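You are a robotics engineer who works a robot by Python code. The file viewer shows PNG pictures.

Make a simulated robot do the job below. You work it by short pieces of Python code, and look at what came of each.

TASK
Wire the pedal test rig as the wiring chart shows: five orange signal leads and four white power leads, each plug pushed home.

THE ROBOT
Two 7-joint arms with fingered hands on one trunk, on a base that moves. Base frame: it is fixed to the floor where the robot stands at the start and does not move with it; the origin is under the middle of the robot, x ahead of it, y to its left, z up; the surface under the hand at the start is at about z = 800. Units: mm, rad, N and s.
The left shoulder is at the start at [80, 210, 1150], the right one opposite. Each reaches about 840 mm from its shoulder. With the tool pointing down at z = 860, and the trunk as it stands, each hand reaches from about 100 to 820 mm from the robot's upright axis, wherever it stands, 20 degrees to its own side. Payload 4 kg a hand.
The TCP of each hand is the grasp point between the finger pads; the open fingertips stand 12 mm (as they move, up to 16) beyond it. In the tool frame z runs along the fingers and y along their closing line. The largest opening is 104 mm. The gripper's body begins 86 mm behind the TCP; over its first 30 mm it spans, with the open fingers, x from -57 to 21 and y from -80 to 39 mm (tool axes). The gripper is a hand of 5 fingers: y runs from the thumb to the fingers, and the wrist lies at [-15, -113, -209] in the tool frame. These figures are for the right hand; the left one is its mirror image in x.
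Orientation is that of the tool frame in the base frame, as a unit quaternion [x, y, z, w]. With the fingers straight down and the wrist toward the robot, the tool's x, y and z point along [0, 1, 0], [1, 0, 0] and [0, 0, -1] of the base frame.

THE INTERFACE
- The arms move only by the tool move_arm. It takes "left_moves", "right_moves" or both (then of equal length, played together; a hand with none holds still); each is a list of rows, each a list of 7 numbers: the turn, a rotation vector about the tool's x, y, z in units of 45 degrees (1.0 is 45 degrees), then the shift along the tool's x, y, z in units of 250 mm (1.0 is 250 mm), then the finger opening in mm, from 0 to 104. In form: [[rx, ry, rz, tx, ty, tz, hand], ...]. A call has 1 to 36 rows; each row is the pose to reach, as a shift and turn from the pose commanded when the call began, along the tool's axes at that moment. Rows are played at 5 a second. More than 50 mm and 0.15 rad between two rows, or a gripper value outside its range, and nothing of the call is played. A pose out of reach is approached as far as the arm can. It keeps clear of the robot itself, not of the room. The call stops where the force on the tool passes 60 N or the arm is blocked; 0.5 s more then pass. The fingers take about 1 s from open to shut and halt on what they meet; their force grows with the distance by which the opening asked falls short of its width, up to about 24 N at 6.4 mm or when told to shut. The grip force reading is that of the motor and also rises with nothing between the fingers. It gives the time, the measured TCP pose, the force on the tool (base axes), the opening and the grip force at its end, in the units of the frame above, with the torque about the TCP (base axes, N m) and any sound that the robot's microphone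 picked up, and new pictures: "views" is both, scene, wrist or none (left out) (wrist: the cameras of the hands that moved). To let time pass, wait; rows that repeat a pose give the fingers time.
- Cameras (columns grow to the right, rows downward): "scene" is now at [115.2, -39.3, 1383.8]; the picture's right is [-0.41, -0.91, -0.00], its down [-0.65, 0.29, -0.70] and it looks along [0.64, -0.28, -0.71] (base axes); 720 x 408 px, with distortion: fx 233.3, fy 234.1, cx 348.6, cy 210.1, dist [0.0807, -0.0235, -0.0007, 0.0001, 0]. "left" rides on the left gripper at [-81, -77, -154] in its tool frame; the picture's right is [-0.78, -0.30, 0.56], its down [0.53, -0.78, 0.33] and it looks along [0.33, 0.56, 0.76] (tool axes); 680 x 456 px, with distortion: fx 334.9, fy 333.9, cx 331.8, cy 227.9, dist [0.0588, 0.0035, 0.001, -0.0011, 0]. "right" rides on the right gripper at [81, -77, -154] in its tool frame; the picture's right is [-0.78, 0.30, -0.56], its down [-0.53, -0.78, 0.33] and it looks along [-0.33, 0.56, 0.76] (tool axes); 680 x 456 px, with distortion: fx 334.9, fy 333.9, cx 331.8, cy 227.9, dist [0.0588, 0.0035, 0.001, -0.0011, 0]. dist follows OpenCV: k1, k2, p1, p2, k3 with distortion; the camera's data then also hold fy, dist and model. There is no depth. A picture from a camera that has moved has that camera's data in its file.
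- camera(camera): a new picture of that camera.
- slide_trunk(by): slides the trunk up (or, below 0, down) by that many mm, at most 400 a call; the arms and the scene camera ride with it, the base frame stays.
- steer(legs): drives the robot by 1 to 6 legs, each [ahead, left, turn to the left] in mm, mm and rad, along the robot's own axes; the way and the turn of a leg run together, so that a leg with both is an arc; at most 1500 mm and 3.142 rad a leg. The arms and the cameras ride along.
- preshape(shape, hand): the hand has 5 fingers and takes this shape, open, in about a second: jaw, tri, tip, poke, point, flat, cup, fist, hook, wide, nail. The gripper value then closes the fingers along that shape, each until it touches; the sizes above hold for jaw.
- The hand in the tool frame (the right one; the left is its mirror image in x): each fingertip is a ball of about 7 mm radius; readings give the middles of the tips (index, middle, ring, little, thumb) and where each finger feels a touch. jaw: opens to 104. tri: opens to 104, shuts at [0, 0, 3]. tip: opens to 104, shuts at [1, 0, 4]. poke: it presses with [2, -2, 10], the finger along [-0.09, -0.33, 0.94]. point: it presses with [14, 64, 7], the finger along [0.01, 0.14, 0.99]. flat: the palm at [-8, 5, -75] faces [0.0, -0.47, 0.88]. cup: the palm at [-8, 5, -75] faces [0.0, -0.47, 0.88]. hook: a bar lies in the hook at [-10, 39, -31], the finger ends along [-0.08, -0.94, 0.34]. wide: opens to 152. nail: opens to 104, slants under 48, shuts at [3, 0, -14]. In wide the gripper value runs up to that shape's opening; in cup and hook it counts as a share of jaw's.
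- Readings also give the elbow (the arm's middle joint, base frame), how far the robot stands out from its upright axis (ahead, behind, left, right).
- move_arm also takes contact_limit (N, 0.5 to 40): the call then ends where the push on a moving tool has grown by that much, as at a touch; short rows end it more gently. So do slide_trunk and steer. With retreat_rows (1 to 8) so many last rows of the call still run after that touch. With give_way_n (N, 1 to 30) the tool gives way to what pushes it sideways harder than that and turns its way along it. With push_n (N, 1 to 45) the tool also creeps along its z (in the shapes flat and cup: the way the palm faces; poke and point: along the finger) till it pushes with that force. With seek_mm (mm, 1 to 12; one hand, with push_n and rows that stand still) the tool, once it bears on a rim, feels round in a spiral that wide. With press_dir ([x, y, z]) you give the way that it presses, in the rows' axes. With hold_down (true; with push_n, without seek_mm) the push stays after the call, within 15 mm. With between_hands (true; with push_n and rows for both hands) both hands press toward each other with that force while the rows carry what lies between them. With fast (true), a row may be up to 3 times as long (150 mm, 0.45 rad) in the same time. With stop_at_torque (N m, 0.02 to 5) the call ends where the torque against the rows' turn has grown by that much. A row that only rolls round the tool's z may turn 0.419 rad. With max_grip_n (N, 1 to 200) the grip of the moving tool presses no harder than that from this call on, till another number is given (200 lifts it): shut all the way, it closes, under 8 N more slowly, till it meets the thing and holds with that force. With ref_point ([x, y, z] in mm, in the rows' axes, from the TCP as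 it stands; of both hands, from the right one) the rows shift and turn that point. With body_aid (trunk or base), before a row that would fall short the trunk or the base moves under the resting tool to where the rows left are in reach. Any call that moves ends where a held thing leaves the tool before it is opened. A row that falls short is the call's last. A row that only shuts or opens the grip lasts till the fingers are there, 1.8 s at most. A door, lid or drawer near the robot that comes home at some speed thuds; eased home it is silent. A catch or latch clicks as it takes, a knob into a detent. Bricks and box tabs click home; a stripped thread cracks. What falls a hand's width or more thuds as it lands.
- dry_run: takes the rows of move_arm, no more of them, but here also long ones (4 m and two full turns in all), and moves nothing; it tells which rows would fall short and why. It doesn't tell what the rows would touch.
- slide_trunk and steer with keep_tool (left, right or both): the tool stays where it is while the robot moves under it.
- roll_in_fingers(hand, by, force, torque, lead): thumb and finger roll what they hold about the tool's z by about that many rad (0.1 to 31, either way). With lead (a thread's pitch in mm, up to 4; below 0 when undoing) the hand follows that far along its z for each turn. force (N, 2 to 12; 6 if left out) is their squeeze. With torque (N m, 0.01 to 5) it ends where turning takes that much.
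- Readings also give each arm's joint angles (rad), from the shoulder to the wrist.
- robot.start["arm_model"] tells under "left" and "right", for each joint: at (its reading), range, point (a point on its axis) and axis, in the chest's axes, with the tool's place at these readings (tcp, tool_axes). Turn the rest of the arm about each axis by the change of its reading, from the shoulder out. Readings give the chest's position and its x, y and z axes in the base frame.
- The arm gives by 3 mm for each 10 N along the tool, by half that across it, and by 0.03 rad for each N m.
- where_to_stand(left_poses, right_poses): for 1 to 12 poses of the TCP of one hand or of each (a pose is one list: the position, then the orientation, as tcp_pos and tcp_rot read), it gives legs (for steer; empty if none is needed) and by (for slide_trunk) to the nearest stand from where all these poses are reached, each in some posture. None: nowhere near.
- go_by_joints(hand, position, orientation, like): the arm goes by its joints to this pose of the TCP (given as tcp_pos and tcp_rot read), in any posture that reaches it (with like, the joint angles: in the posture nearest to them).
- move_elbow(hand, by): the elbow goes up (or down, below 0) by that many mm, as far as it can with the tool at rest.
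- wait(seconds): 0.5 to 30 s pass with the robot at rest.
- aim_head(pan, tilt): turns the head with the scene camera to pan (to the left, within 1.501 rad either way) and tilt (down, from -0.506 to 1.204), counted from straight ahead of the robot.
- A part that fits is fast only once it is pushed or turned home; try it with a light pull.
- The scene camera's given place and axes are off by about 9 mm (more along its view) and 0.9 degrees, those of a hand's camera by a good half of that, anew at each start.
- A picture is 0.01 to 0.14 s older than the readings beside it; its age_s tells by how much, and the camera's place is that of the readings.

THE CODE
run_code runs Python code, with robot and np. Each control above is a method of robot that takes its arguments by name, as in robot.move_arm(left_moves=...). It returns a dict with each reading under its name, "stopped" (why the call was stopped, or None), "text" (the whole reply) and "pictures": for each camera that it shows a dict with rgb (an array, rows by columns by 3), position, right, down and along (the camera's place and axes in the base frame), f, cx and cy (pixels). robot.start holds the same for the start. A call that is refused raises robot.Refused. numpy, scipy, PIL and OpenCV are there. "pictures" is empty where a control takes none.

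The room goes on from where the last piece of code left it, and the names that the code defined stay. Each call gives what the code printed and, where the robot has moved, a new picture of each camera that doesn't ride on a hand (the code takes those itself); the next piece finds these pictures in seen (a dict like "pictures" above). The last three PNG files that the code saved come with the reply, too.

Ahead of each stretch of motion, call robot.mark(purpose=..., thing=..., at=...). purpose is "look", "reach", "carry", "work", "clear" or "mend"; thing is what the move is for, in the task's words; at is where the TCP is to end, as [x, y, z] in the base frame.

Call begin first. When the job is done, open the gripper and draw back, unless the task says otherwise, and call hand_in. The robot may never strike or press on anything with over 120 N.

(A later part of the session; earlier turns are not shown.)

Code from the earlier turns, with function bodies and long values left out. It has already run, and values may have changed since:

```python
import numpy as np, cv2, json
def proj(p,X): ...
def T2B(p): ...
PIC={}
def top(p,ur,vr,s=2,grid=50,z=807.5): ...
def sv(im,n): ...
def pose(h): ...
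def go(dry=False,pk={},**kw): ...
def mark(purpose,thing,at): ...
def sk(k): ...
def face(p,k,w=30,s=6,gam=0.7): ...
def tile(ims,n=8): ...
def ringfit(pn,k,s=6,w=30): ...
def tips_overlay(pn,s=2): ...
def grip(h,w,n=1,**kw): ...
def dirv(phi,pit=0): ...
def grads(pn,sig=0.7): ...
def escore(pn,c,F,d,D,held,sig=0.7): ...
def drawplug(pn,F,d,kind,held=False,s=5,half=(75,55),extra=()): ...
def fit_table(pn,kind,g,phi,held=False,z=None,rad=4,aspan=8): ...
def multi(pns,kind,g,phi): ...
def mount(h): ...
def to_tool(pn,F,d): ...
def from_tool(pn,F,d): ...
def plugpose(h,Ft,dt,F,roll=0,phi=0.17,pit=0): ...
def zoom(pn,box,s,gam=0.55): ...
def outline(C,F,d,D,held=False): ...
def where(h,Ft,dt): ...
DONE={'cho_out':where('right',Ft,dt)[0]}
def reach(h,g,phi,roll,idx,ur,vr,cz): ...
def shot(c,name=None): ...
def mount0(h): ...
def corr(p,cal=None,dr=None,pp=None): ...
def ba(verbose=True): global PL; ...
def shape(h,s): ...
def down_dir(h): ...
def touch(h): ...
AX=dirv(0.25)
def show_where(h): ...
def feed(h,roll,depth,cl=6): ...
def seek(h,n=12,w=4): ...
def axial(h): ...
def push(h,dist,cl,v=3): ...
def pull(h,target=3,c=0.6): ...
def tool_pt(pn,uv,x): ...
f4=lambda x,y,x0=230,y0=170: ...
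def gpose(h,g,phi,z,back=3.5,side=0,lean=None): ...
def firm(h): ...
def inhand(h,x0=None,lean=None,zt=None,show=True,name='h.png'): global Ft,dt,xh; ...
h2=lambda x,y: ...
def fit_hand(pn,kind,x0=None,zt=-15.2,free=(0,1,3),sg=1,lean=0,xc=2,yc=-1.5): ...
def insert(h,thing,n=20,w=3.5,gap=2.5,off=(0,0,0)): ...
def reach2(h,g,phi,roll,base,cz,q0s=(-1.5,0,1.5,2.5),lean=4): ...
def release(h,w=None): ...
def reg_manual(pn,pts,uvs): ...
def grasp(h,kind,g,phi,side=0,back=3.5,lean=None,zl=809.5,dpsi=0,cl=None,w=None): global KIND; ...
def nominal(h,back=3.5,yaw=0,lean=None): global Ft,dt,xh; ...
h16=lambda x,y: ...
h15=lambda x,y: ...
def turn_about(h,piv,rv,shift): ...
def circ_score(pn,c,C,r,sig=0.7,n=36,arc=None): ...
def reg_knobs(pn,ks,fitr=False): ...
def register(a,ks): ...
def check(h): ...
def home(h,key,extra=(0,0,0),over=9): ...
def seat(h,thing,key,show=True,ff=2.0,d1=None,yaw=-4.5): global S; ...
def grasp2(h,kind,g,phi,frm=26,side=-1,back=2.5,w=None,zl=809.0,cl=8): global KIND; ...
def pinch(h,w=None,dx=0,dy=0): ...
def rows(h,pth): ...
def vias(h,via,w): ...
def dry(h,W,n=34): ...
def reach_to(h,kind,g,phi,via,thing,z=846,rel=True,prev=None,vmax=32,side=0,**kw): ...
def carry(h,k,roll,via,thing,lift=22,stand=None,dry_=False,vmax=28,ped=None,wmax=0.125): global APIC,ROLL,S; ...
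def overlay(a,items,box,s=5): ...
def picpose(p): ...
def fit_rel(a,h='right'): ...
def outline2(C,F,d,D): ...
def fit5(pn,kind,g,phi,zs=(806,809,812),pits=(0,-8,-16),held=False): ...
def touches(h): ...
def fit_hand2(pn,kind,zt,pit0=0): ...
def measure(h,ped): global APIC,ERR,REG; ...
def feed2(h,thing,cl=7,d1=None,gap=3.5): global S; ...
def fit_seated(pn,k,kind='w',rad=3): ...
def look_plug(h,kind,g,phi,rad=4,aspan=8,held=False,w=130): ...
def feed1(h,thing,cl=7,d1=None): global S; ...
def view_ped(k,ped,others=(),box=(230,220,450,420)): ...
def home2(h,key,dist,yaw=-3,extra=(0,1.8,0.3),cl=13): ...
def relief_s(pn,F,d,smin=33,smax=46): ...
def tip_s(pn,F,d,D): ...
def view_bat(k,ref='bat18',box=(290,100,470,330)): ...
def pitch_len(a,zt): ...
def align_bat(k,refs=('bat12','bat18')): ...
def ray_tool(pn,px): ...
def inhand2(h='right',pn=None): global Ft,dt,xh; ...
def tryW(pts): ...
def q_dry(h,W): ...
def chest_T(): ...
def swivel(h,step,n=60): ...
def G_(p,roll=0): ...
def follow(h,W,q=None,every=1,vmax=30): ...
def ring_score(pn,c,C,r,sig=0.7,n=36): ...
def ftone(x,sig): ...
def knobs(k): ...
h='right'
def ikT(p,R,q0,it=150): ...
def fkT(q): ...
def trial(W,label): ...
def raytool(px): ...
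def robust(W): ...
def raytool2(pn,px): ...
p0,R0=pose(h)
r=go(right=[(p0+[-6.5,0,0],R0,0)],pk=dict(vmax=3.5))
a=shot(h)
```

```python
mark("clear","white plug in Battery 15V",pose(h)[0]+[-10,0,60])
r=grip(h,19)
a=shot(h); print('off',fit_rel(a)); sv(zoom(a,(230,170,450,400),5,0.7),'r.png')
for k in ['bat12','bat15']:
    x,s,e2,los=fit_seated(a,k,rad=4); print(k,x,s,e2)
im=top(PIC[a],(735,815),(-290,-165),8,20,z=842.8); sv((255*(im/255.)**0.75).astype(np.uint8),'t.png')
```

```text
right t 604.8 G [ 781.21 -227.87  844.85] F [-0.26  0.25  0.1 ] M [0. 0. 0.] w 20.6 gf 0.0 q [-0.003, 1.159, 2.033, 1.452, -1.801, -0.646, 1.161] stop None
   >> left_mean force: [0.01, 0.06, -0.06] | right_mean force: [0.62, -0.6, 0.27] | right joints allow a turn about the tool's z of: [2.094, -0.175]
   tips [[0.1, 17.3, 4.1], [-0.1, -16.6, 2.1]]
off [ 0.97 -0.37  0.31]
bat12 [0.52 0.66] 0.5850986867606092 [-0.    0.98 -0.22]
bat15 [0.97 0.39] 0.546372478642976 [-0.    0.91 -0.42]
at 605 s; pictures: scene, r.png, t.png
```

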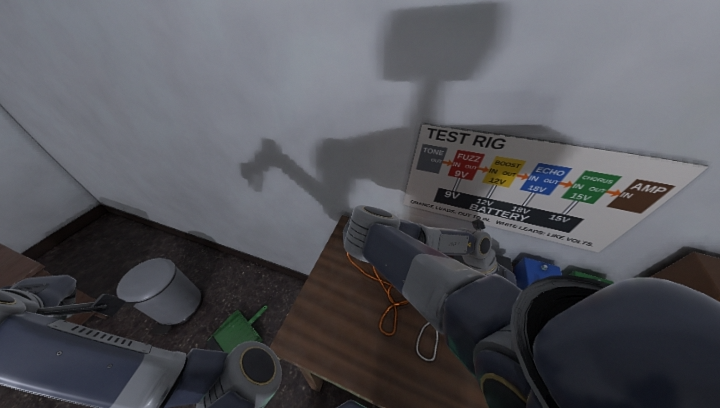

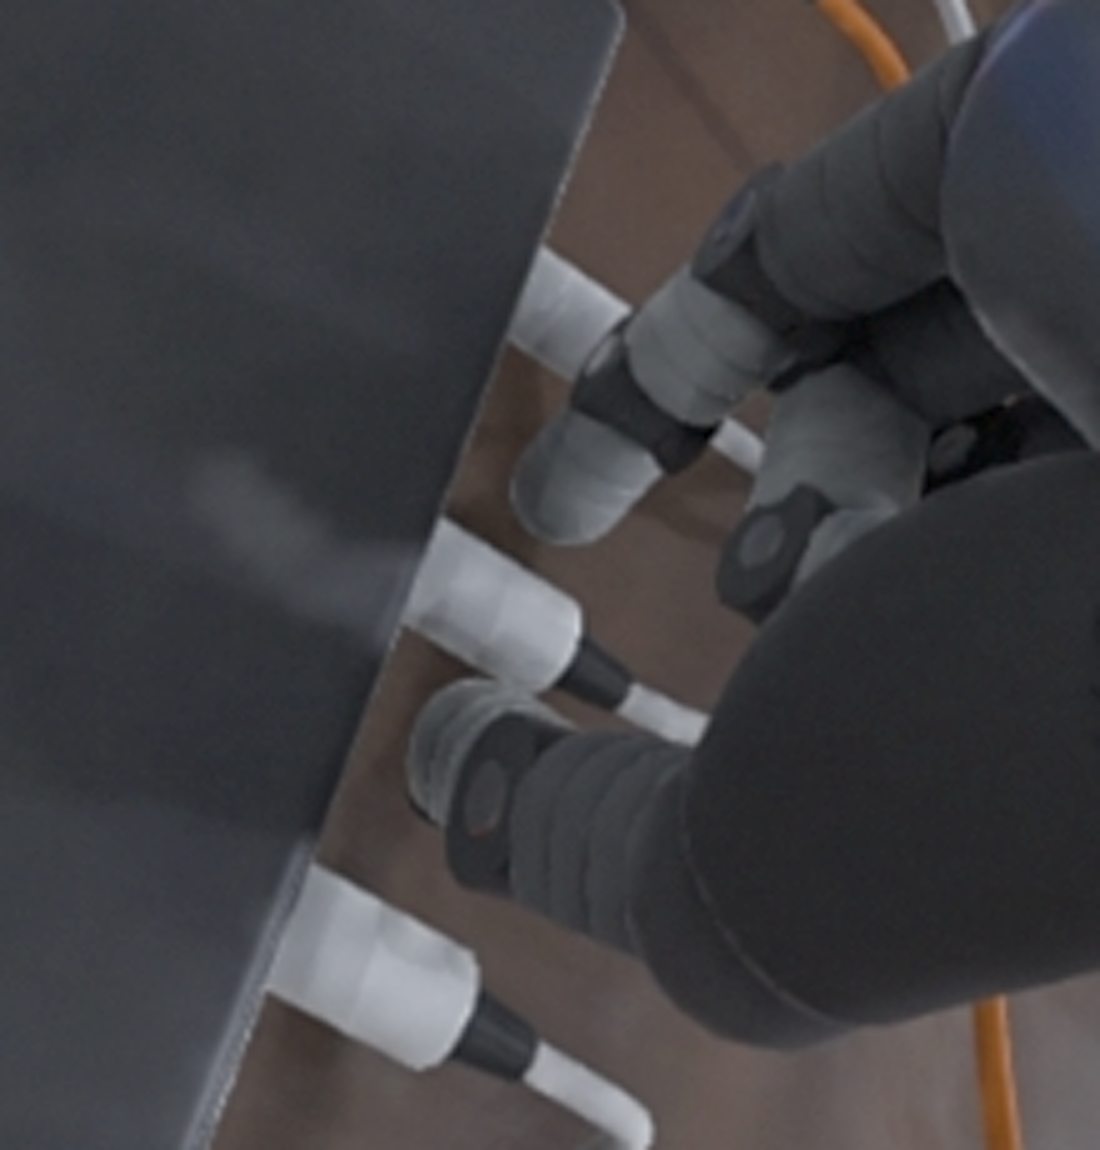

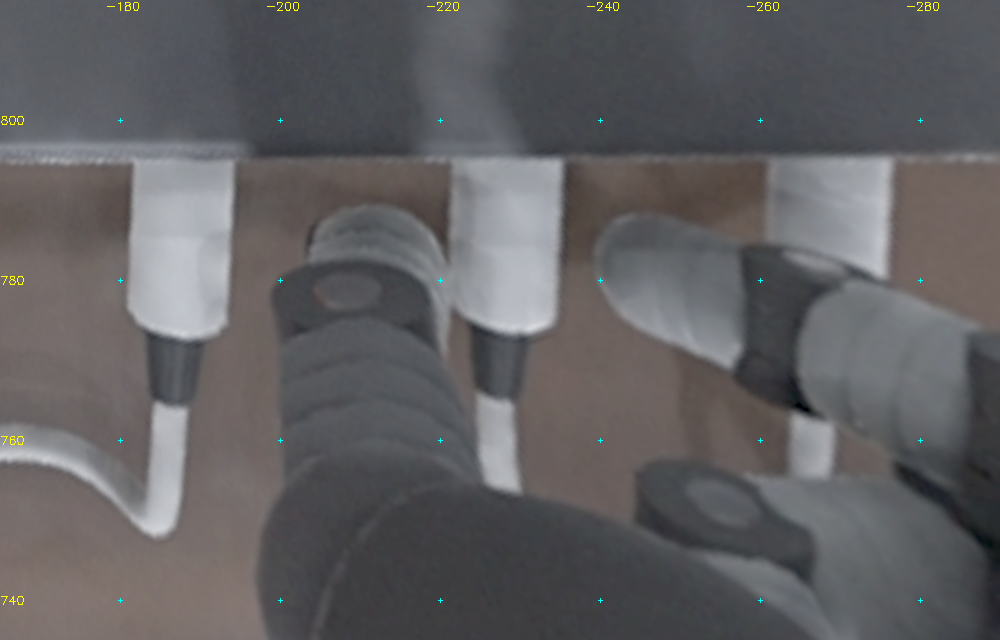

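```python
c=corr(PIC[a]); p0,R0=pose(h); keys=['tone_out','boost_in','boost_v','boost_out','fuzz_in','fuzz_v','fuzz_out','bat9','bat12','bat15','bat18','echo_in','echo_v','echo_out','cho_in','cho_v','cho_out','amp_in']
ims=[]
for cand in [(680,-330,970,20,0),(640,-340,970,45,0),(620,-380,980,55,0),(700,-380,980,25,0)]:
    p,R,_=G_(cand); im=zoom(a,(0,0,680,456),1.2,0.7)
    X=np.array([sk(k)-AX*20 for k in keys]); Xn=(X-p)@R@R0.T+p0
    for k,q in zip(keys,proj(c,T2B(Xn))):
        if abs(q[0])<2000: cv2.circle(im,(int(q[0]*1.2),int(q[1]*1.2)),3,(0,255,0),-1); cv2.putText(im,k,(int(q[0]*1.2)+5,int(q[1]*1.2)),0,0.4,(255,255,0),1)
    ims.append(im)
    W=[(p0+[-3,0,35],R0,19),(p,R,45)]; print(cand,robust(W))
sv(np.vstack([np.hstack(ims[:2]),np.hstack(ims[2:])]),'t.png')
```

```text
(680, -330, 970, 20, 0) ['ok18', 'ok14', 'ok12', 'ok10']
(640, -340, 970, 45, 0) ['ok21', 'ok17', 'ok14', 'ok12']
(620, -380, 980, 55, 0) ['ok25', 'ok21', 'ok17', 'ok15']
(700, -380, 980, 25, 0) ['ok21', 'ok17', 'ok14', 'ok12']
at 605 s; pictures: scene, t.png
```

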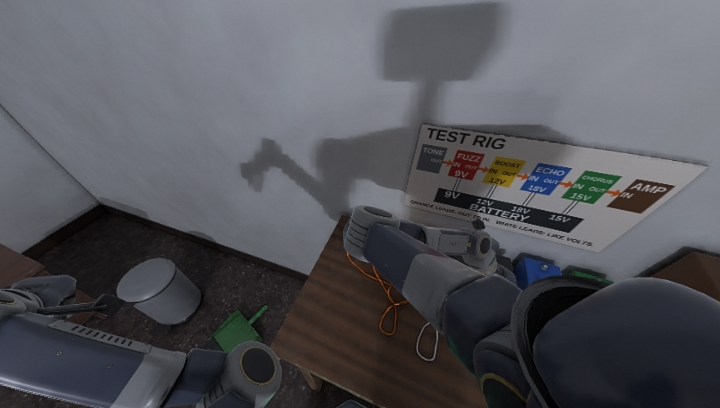

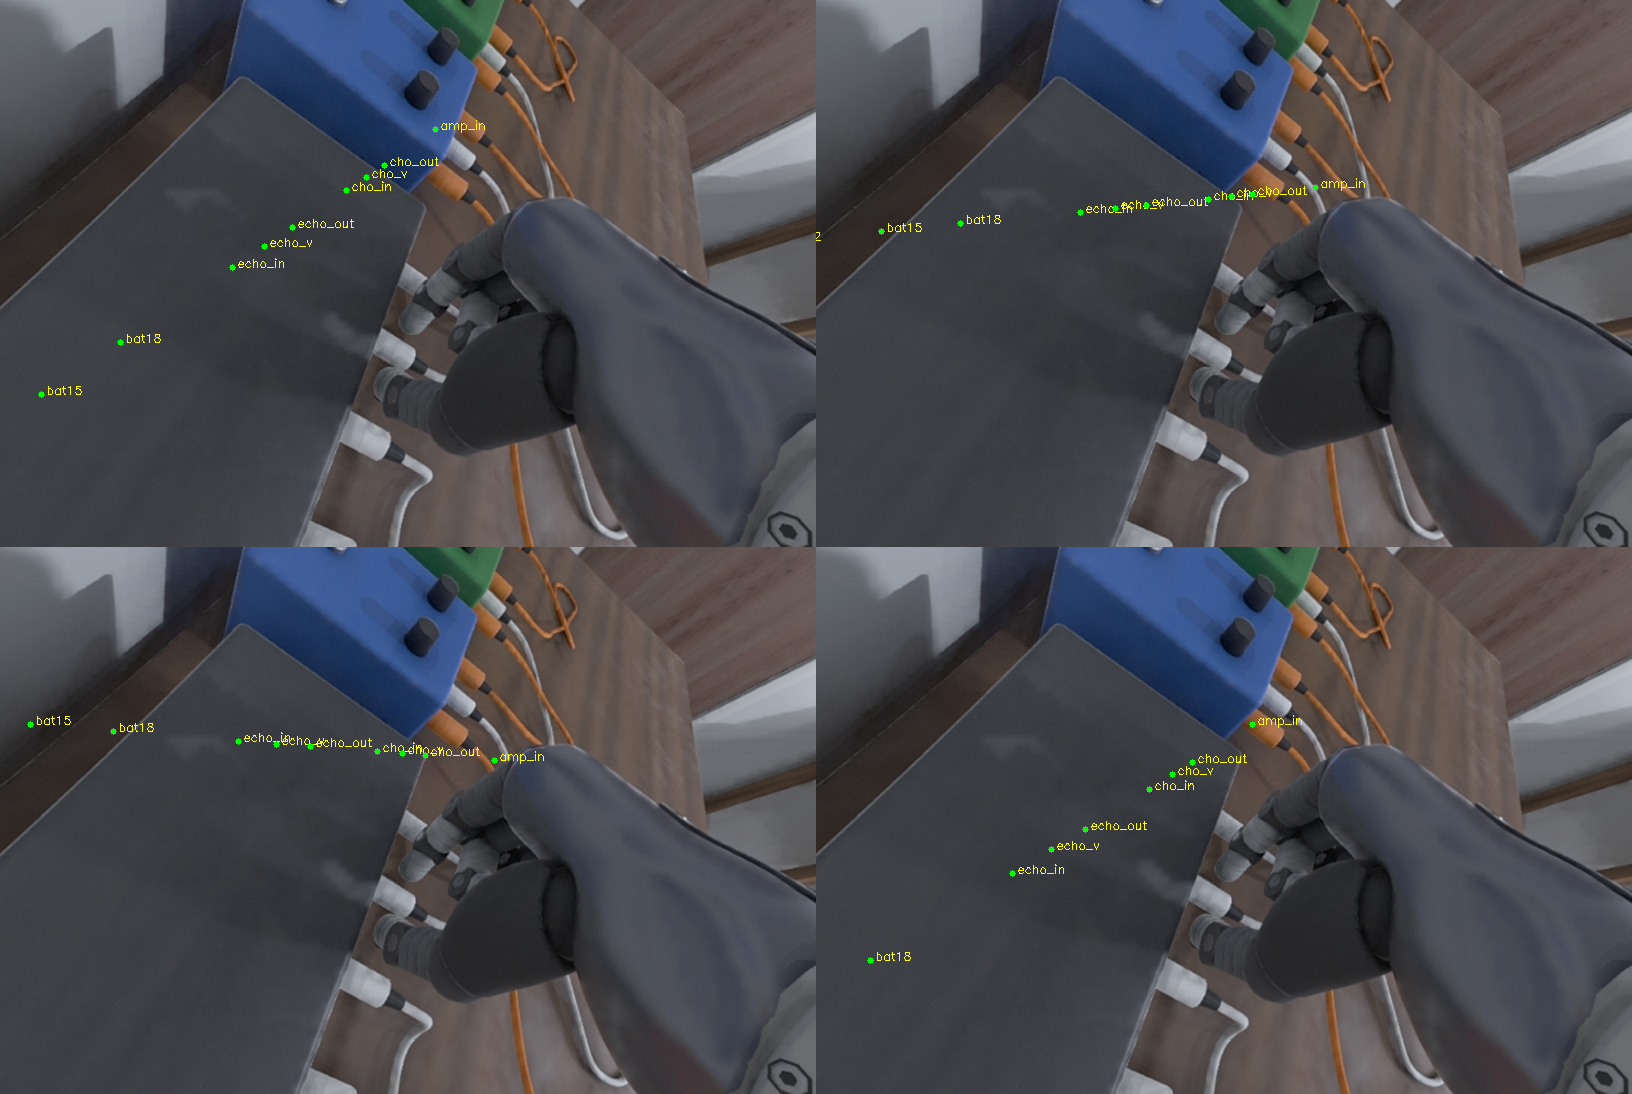

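```python
p,R,_=G_((670,-350,965,30,0))
W=[(p0+[-3,0,35],R0,19),(p,R,70)]
r=go(right=W,pk=dict(vmax=22,wmax=0.1),dry=True)
if 'every row is in reach' in r['text']:
    mark("clear","the wired pedal rig",p)
    r=go(right=W,pk=dict(vmax=22,wmax=0.1))
    a=shot(h); sv(zoom(a,(0,0,680,456),2.2,0.7),'r.png')
    im=top(PIC[a],(730,830),(-680,-200),3.4,20,z=842.8); sv((255*(im/255.)**0.75).astype(np.uint8),'t.png')
    s_=shot('scene'); sv(zoom(s_,(310,150,620,400),4,0.7),'s.png')
```

```text
14 rows; every row is in reach
right fingertips at the last pose, as now bent (base frame): [[586.0, -501.0, 963.0], [569.0, -484.0, 1016.0], [551.0, -488.0, 1022.0], [539.0, -490.0, 1027.0], [576.0, -468.0, 964.0]]
right t 608.1 G [ 671.11 -350.06  964.85] F [-0.24  0.15 -0.1 ] M [0.02 0.04 0.02] w 69.3 gf 0.0 q [0.347, 1.14, 1.871, 2.072, -0.565, -1.084, -0.77] stop None
   >> right joints allow a turn about the tool's z of: [3.491, -1.222]
at 608 s; pictures: scene, r.png, t.png, s.png
```

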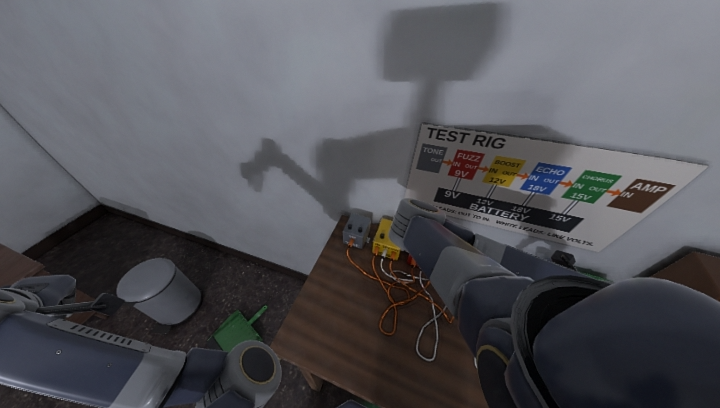

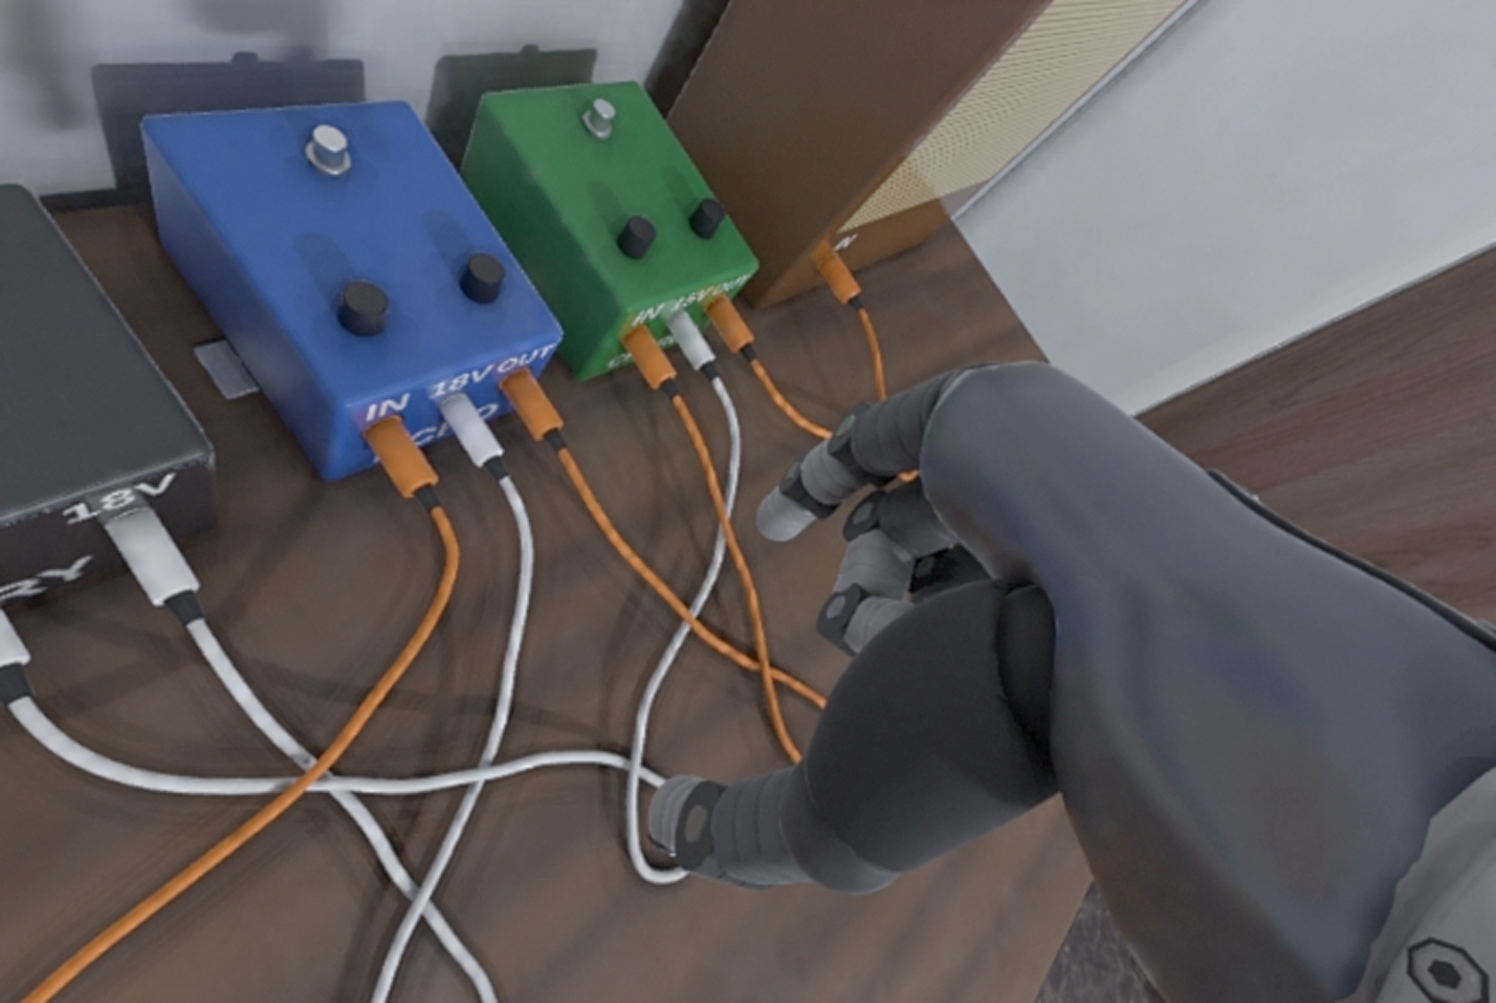

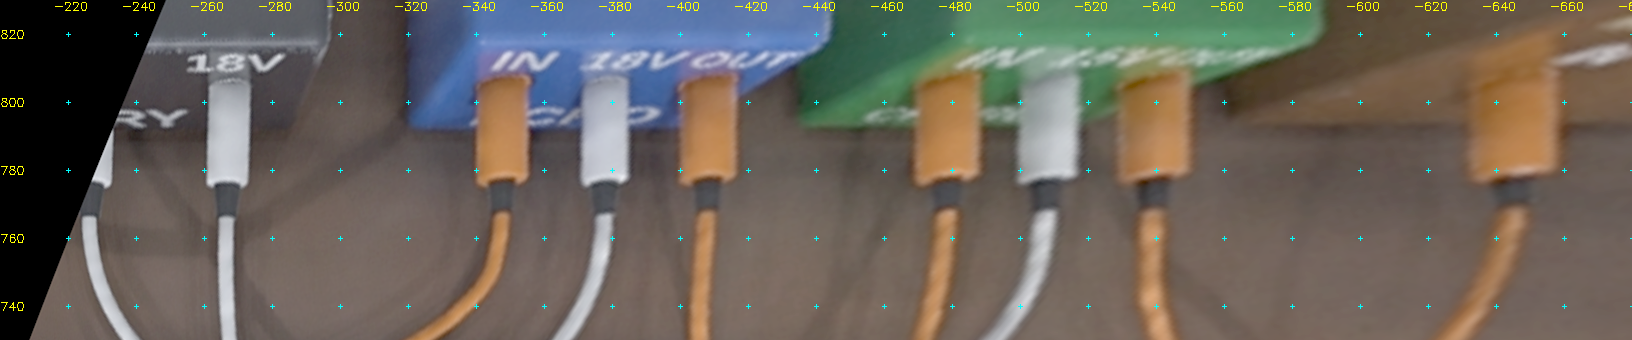

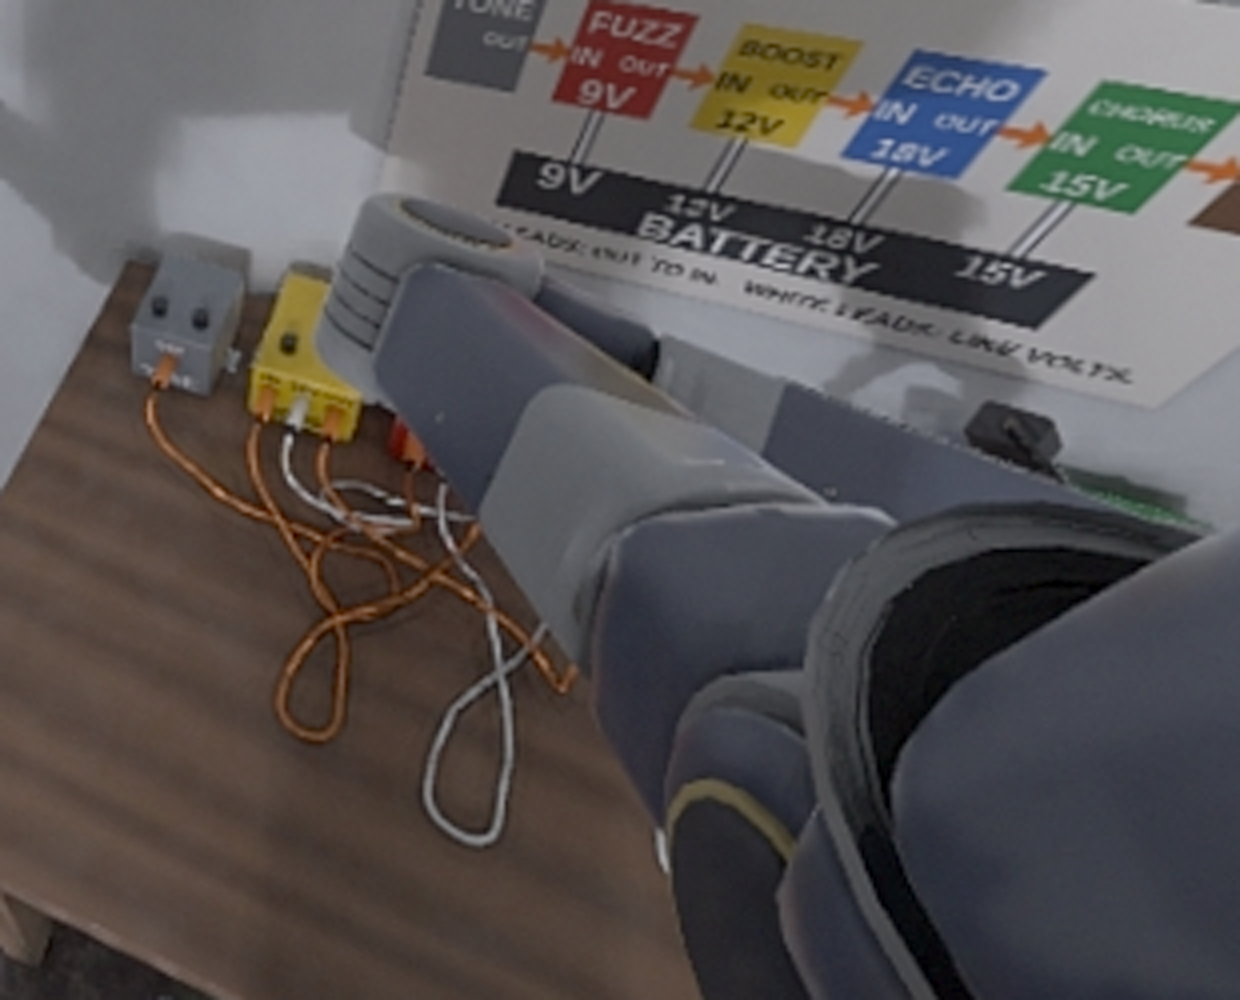

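```python
last=a
lp_=[k for k in PIC if k.startswith('right') and abs(PIC[k].get('st',{}).get('t',0)-591.8)<0.2][-1]
def rep(pn,ks):
    for k in ks:
        kind='w' if k.endswith('_v') or k.startswith('bat') else 'o'
        x,s,e2,los=fit_seated(pn,k,kind,rad=3); print(pn,k,'depth %.1f side %.1f score %.2f'%(x[0],x[1],s))
rep(lp_,['boost_in','boost_v','boost_out','fuzz_in','fuzz_v','fuzz_out','bat9','bat12','bat15'])
rep(last,['bat18','echo_in','echo_v','echo_out','cho_in','cho_v','cho_out','amp_in'])
rep('right177',['tone_out','boost_in','boost_v'])
im=top(PIC[lp_],(730,830),(-290,150),3.6,20,z=842.8); sv((255*(im/255.)**0.75).astype(np.uint8),'t.png')
im=top(PIC[s_],(730,850),(30,270),5,20,z=842.8); sv((255*(im/255.)**0.75).astype(np.uint8),'s.png')
print(DONE, len(DONE))
```

```text
right199 boost_in depth 1.3 side 1.4 score 0.49
right199 boost_v depth 1.2 side 0.9 score 0.71
right199 boost_out depth 1.3 side 1.1 score 0.48
right199 fuzz_in depth 1.5 side -2.5 score 0.49
right199 fuzz_v depth 1.1 side -1.0 score 0.64
right199 fuzz_out depth 1.8 side -2.2 score 0.44
right199 bat9 depth 0.9 side -1.6 score 0.61
right199 bat12 depth 1.0 side -1.6 score 0.63
right199 bat15 depth 1.3 side -3.7 score 0.62
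right207 bat18 depth -0.8 side 1.2 score 0.66
right207 echo_in depth 0.0 side 0.9 score 0.48
right207 echo_v depth -0.2 side 0.8 score 0.71
right207 echo_out depth 0.3 side 0.4 score 0.45
right207 cho_in depth -0.0 side 0.2 score 0.50
right207 cho_v depth 0.2 side 0.7 score 0.66
right207 cho_out depth 0.1 side -0.1 score 0.42
right207 amp_in depth 0.3 side -0.3 score 0.44
right177 tone_out depth 1.4 side 0.1 score 0.25
right177 boost_in depth 1.8 side -1.3 score 0.43
right177 boost_v depth 1.5 side -0.3 score 0.61
{'cho_out': array([ 805.08, -538.07,  843.54]), 'amp_in': 1, 'cho_v': 1, 'echo_v': 1, 'bat18': 1, 'bat15': 1, 'fuzz_out': 1, 'boost_in': 1, 'bat12': 1, 'boost_v': 1, 'bat9': 1, 'cho_in': 1, 'echo_out': 1, 'fuzz_v': 1, 'fuzz_in': 1, 'tone_out': 1, 'echo_in': 1, 'boost_out': 1} 18
at 608 s; pictures: t.png, s.png
```

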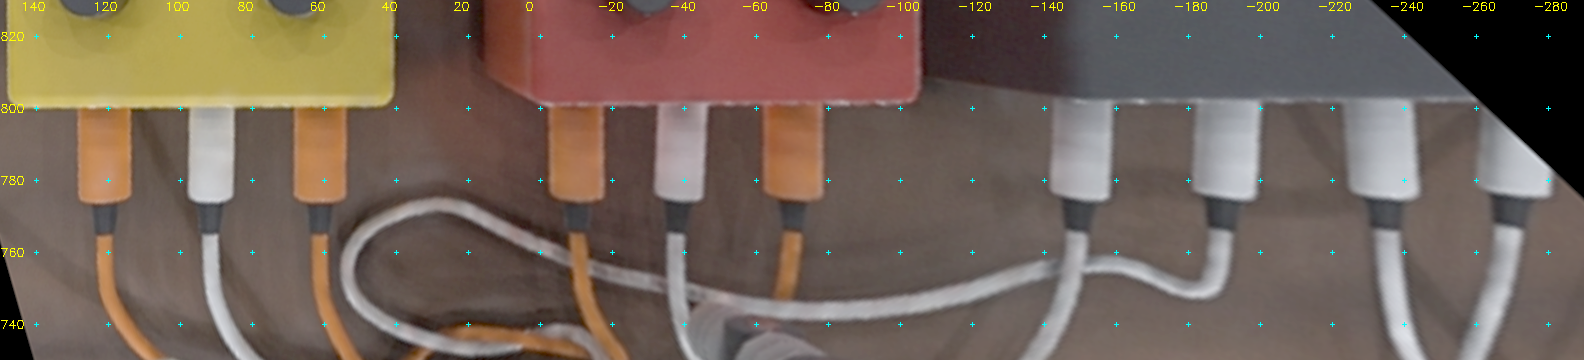

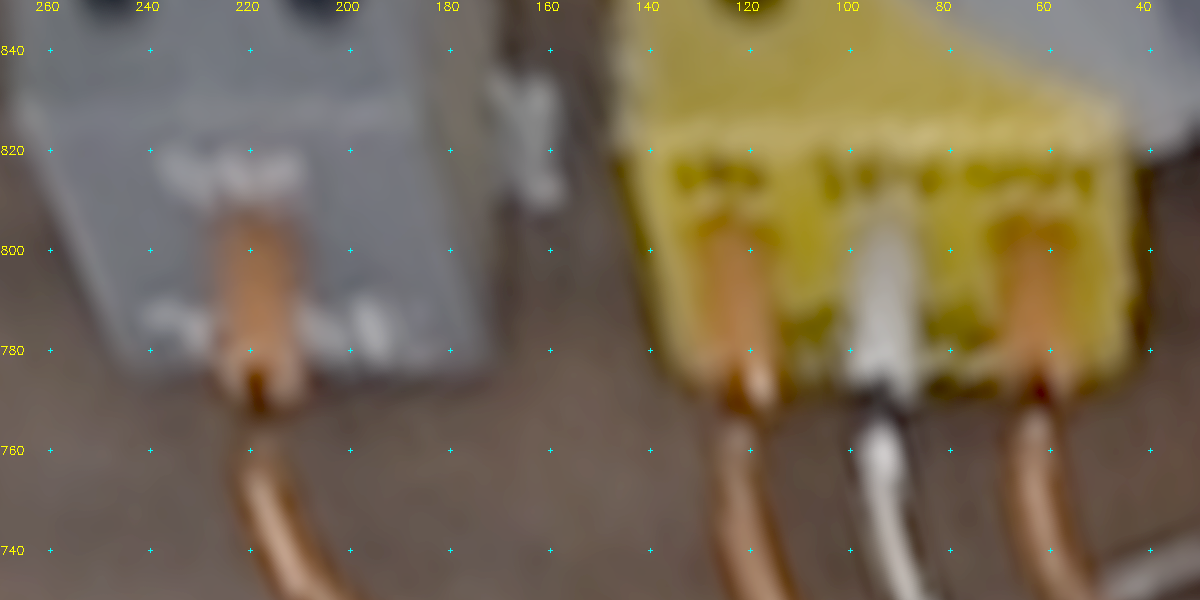

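Request:
hand_in()

```text
Handed in.
```

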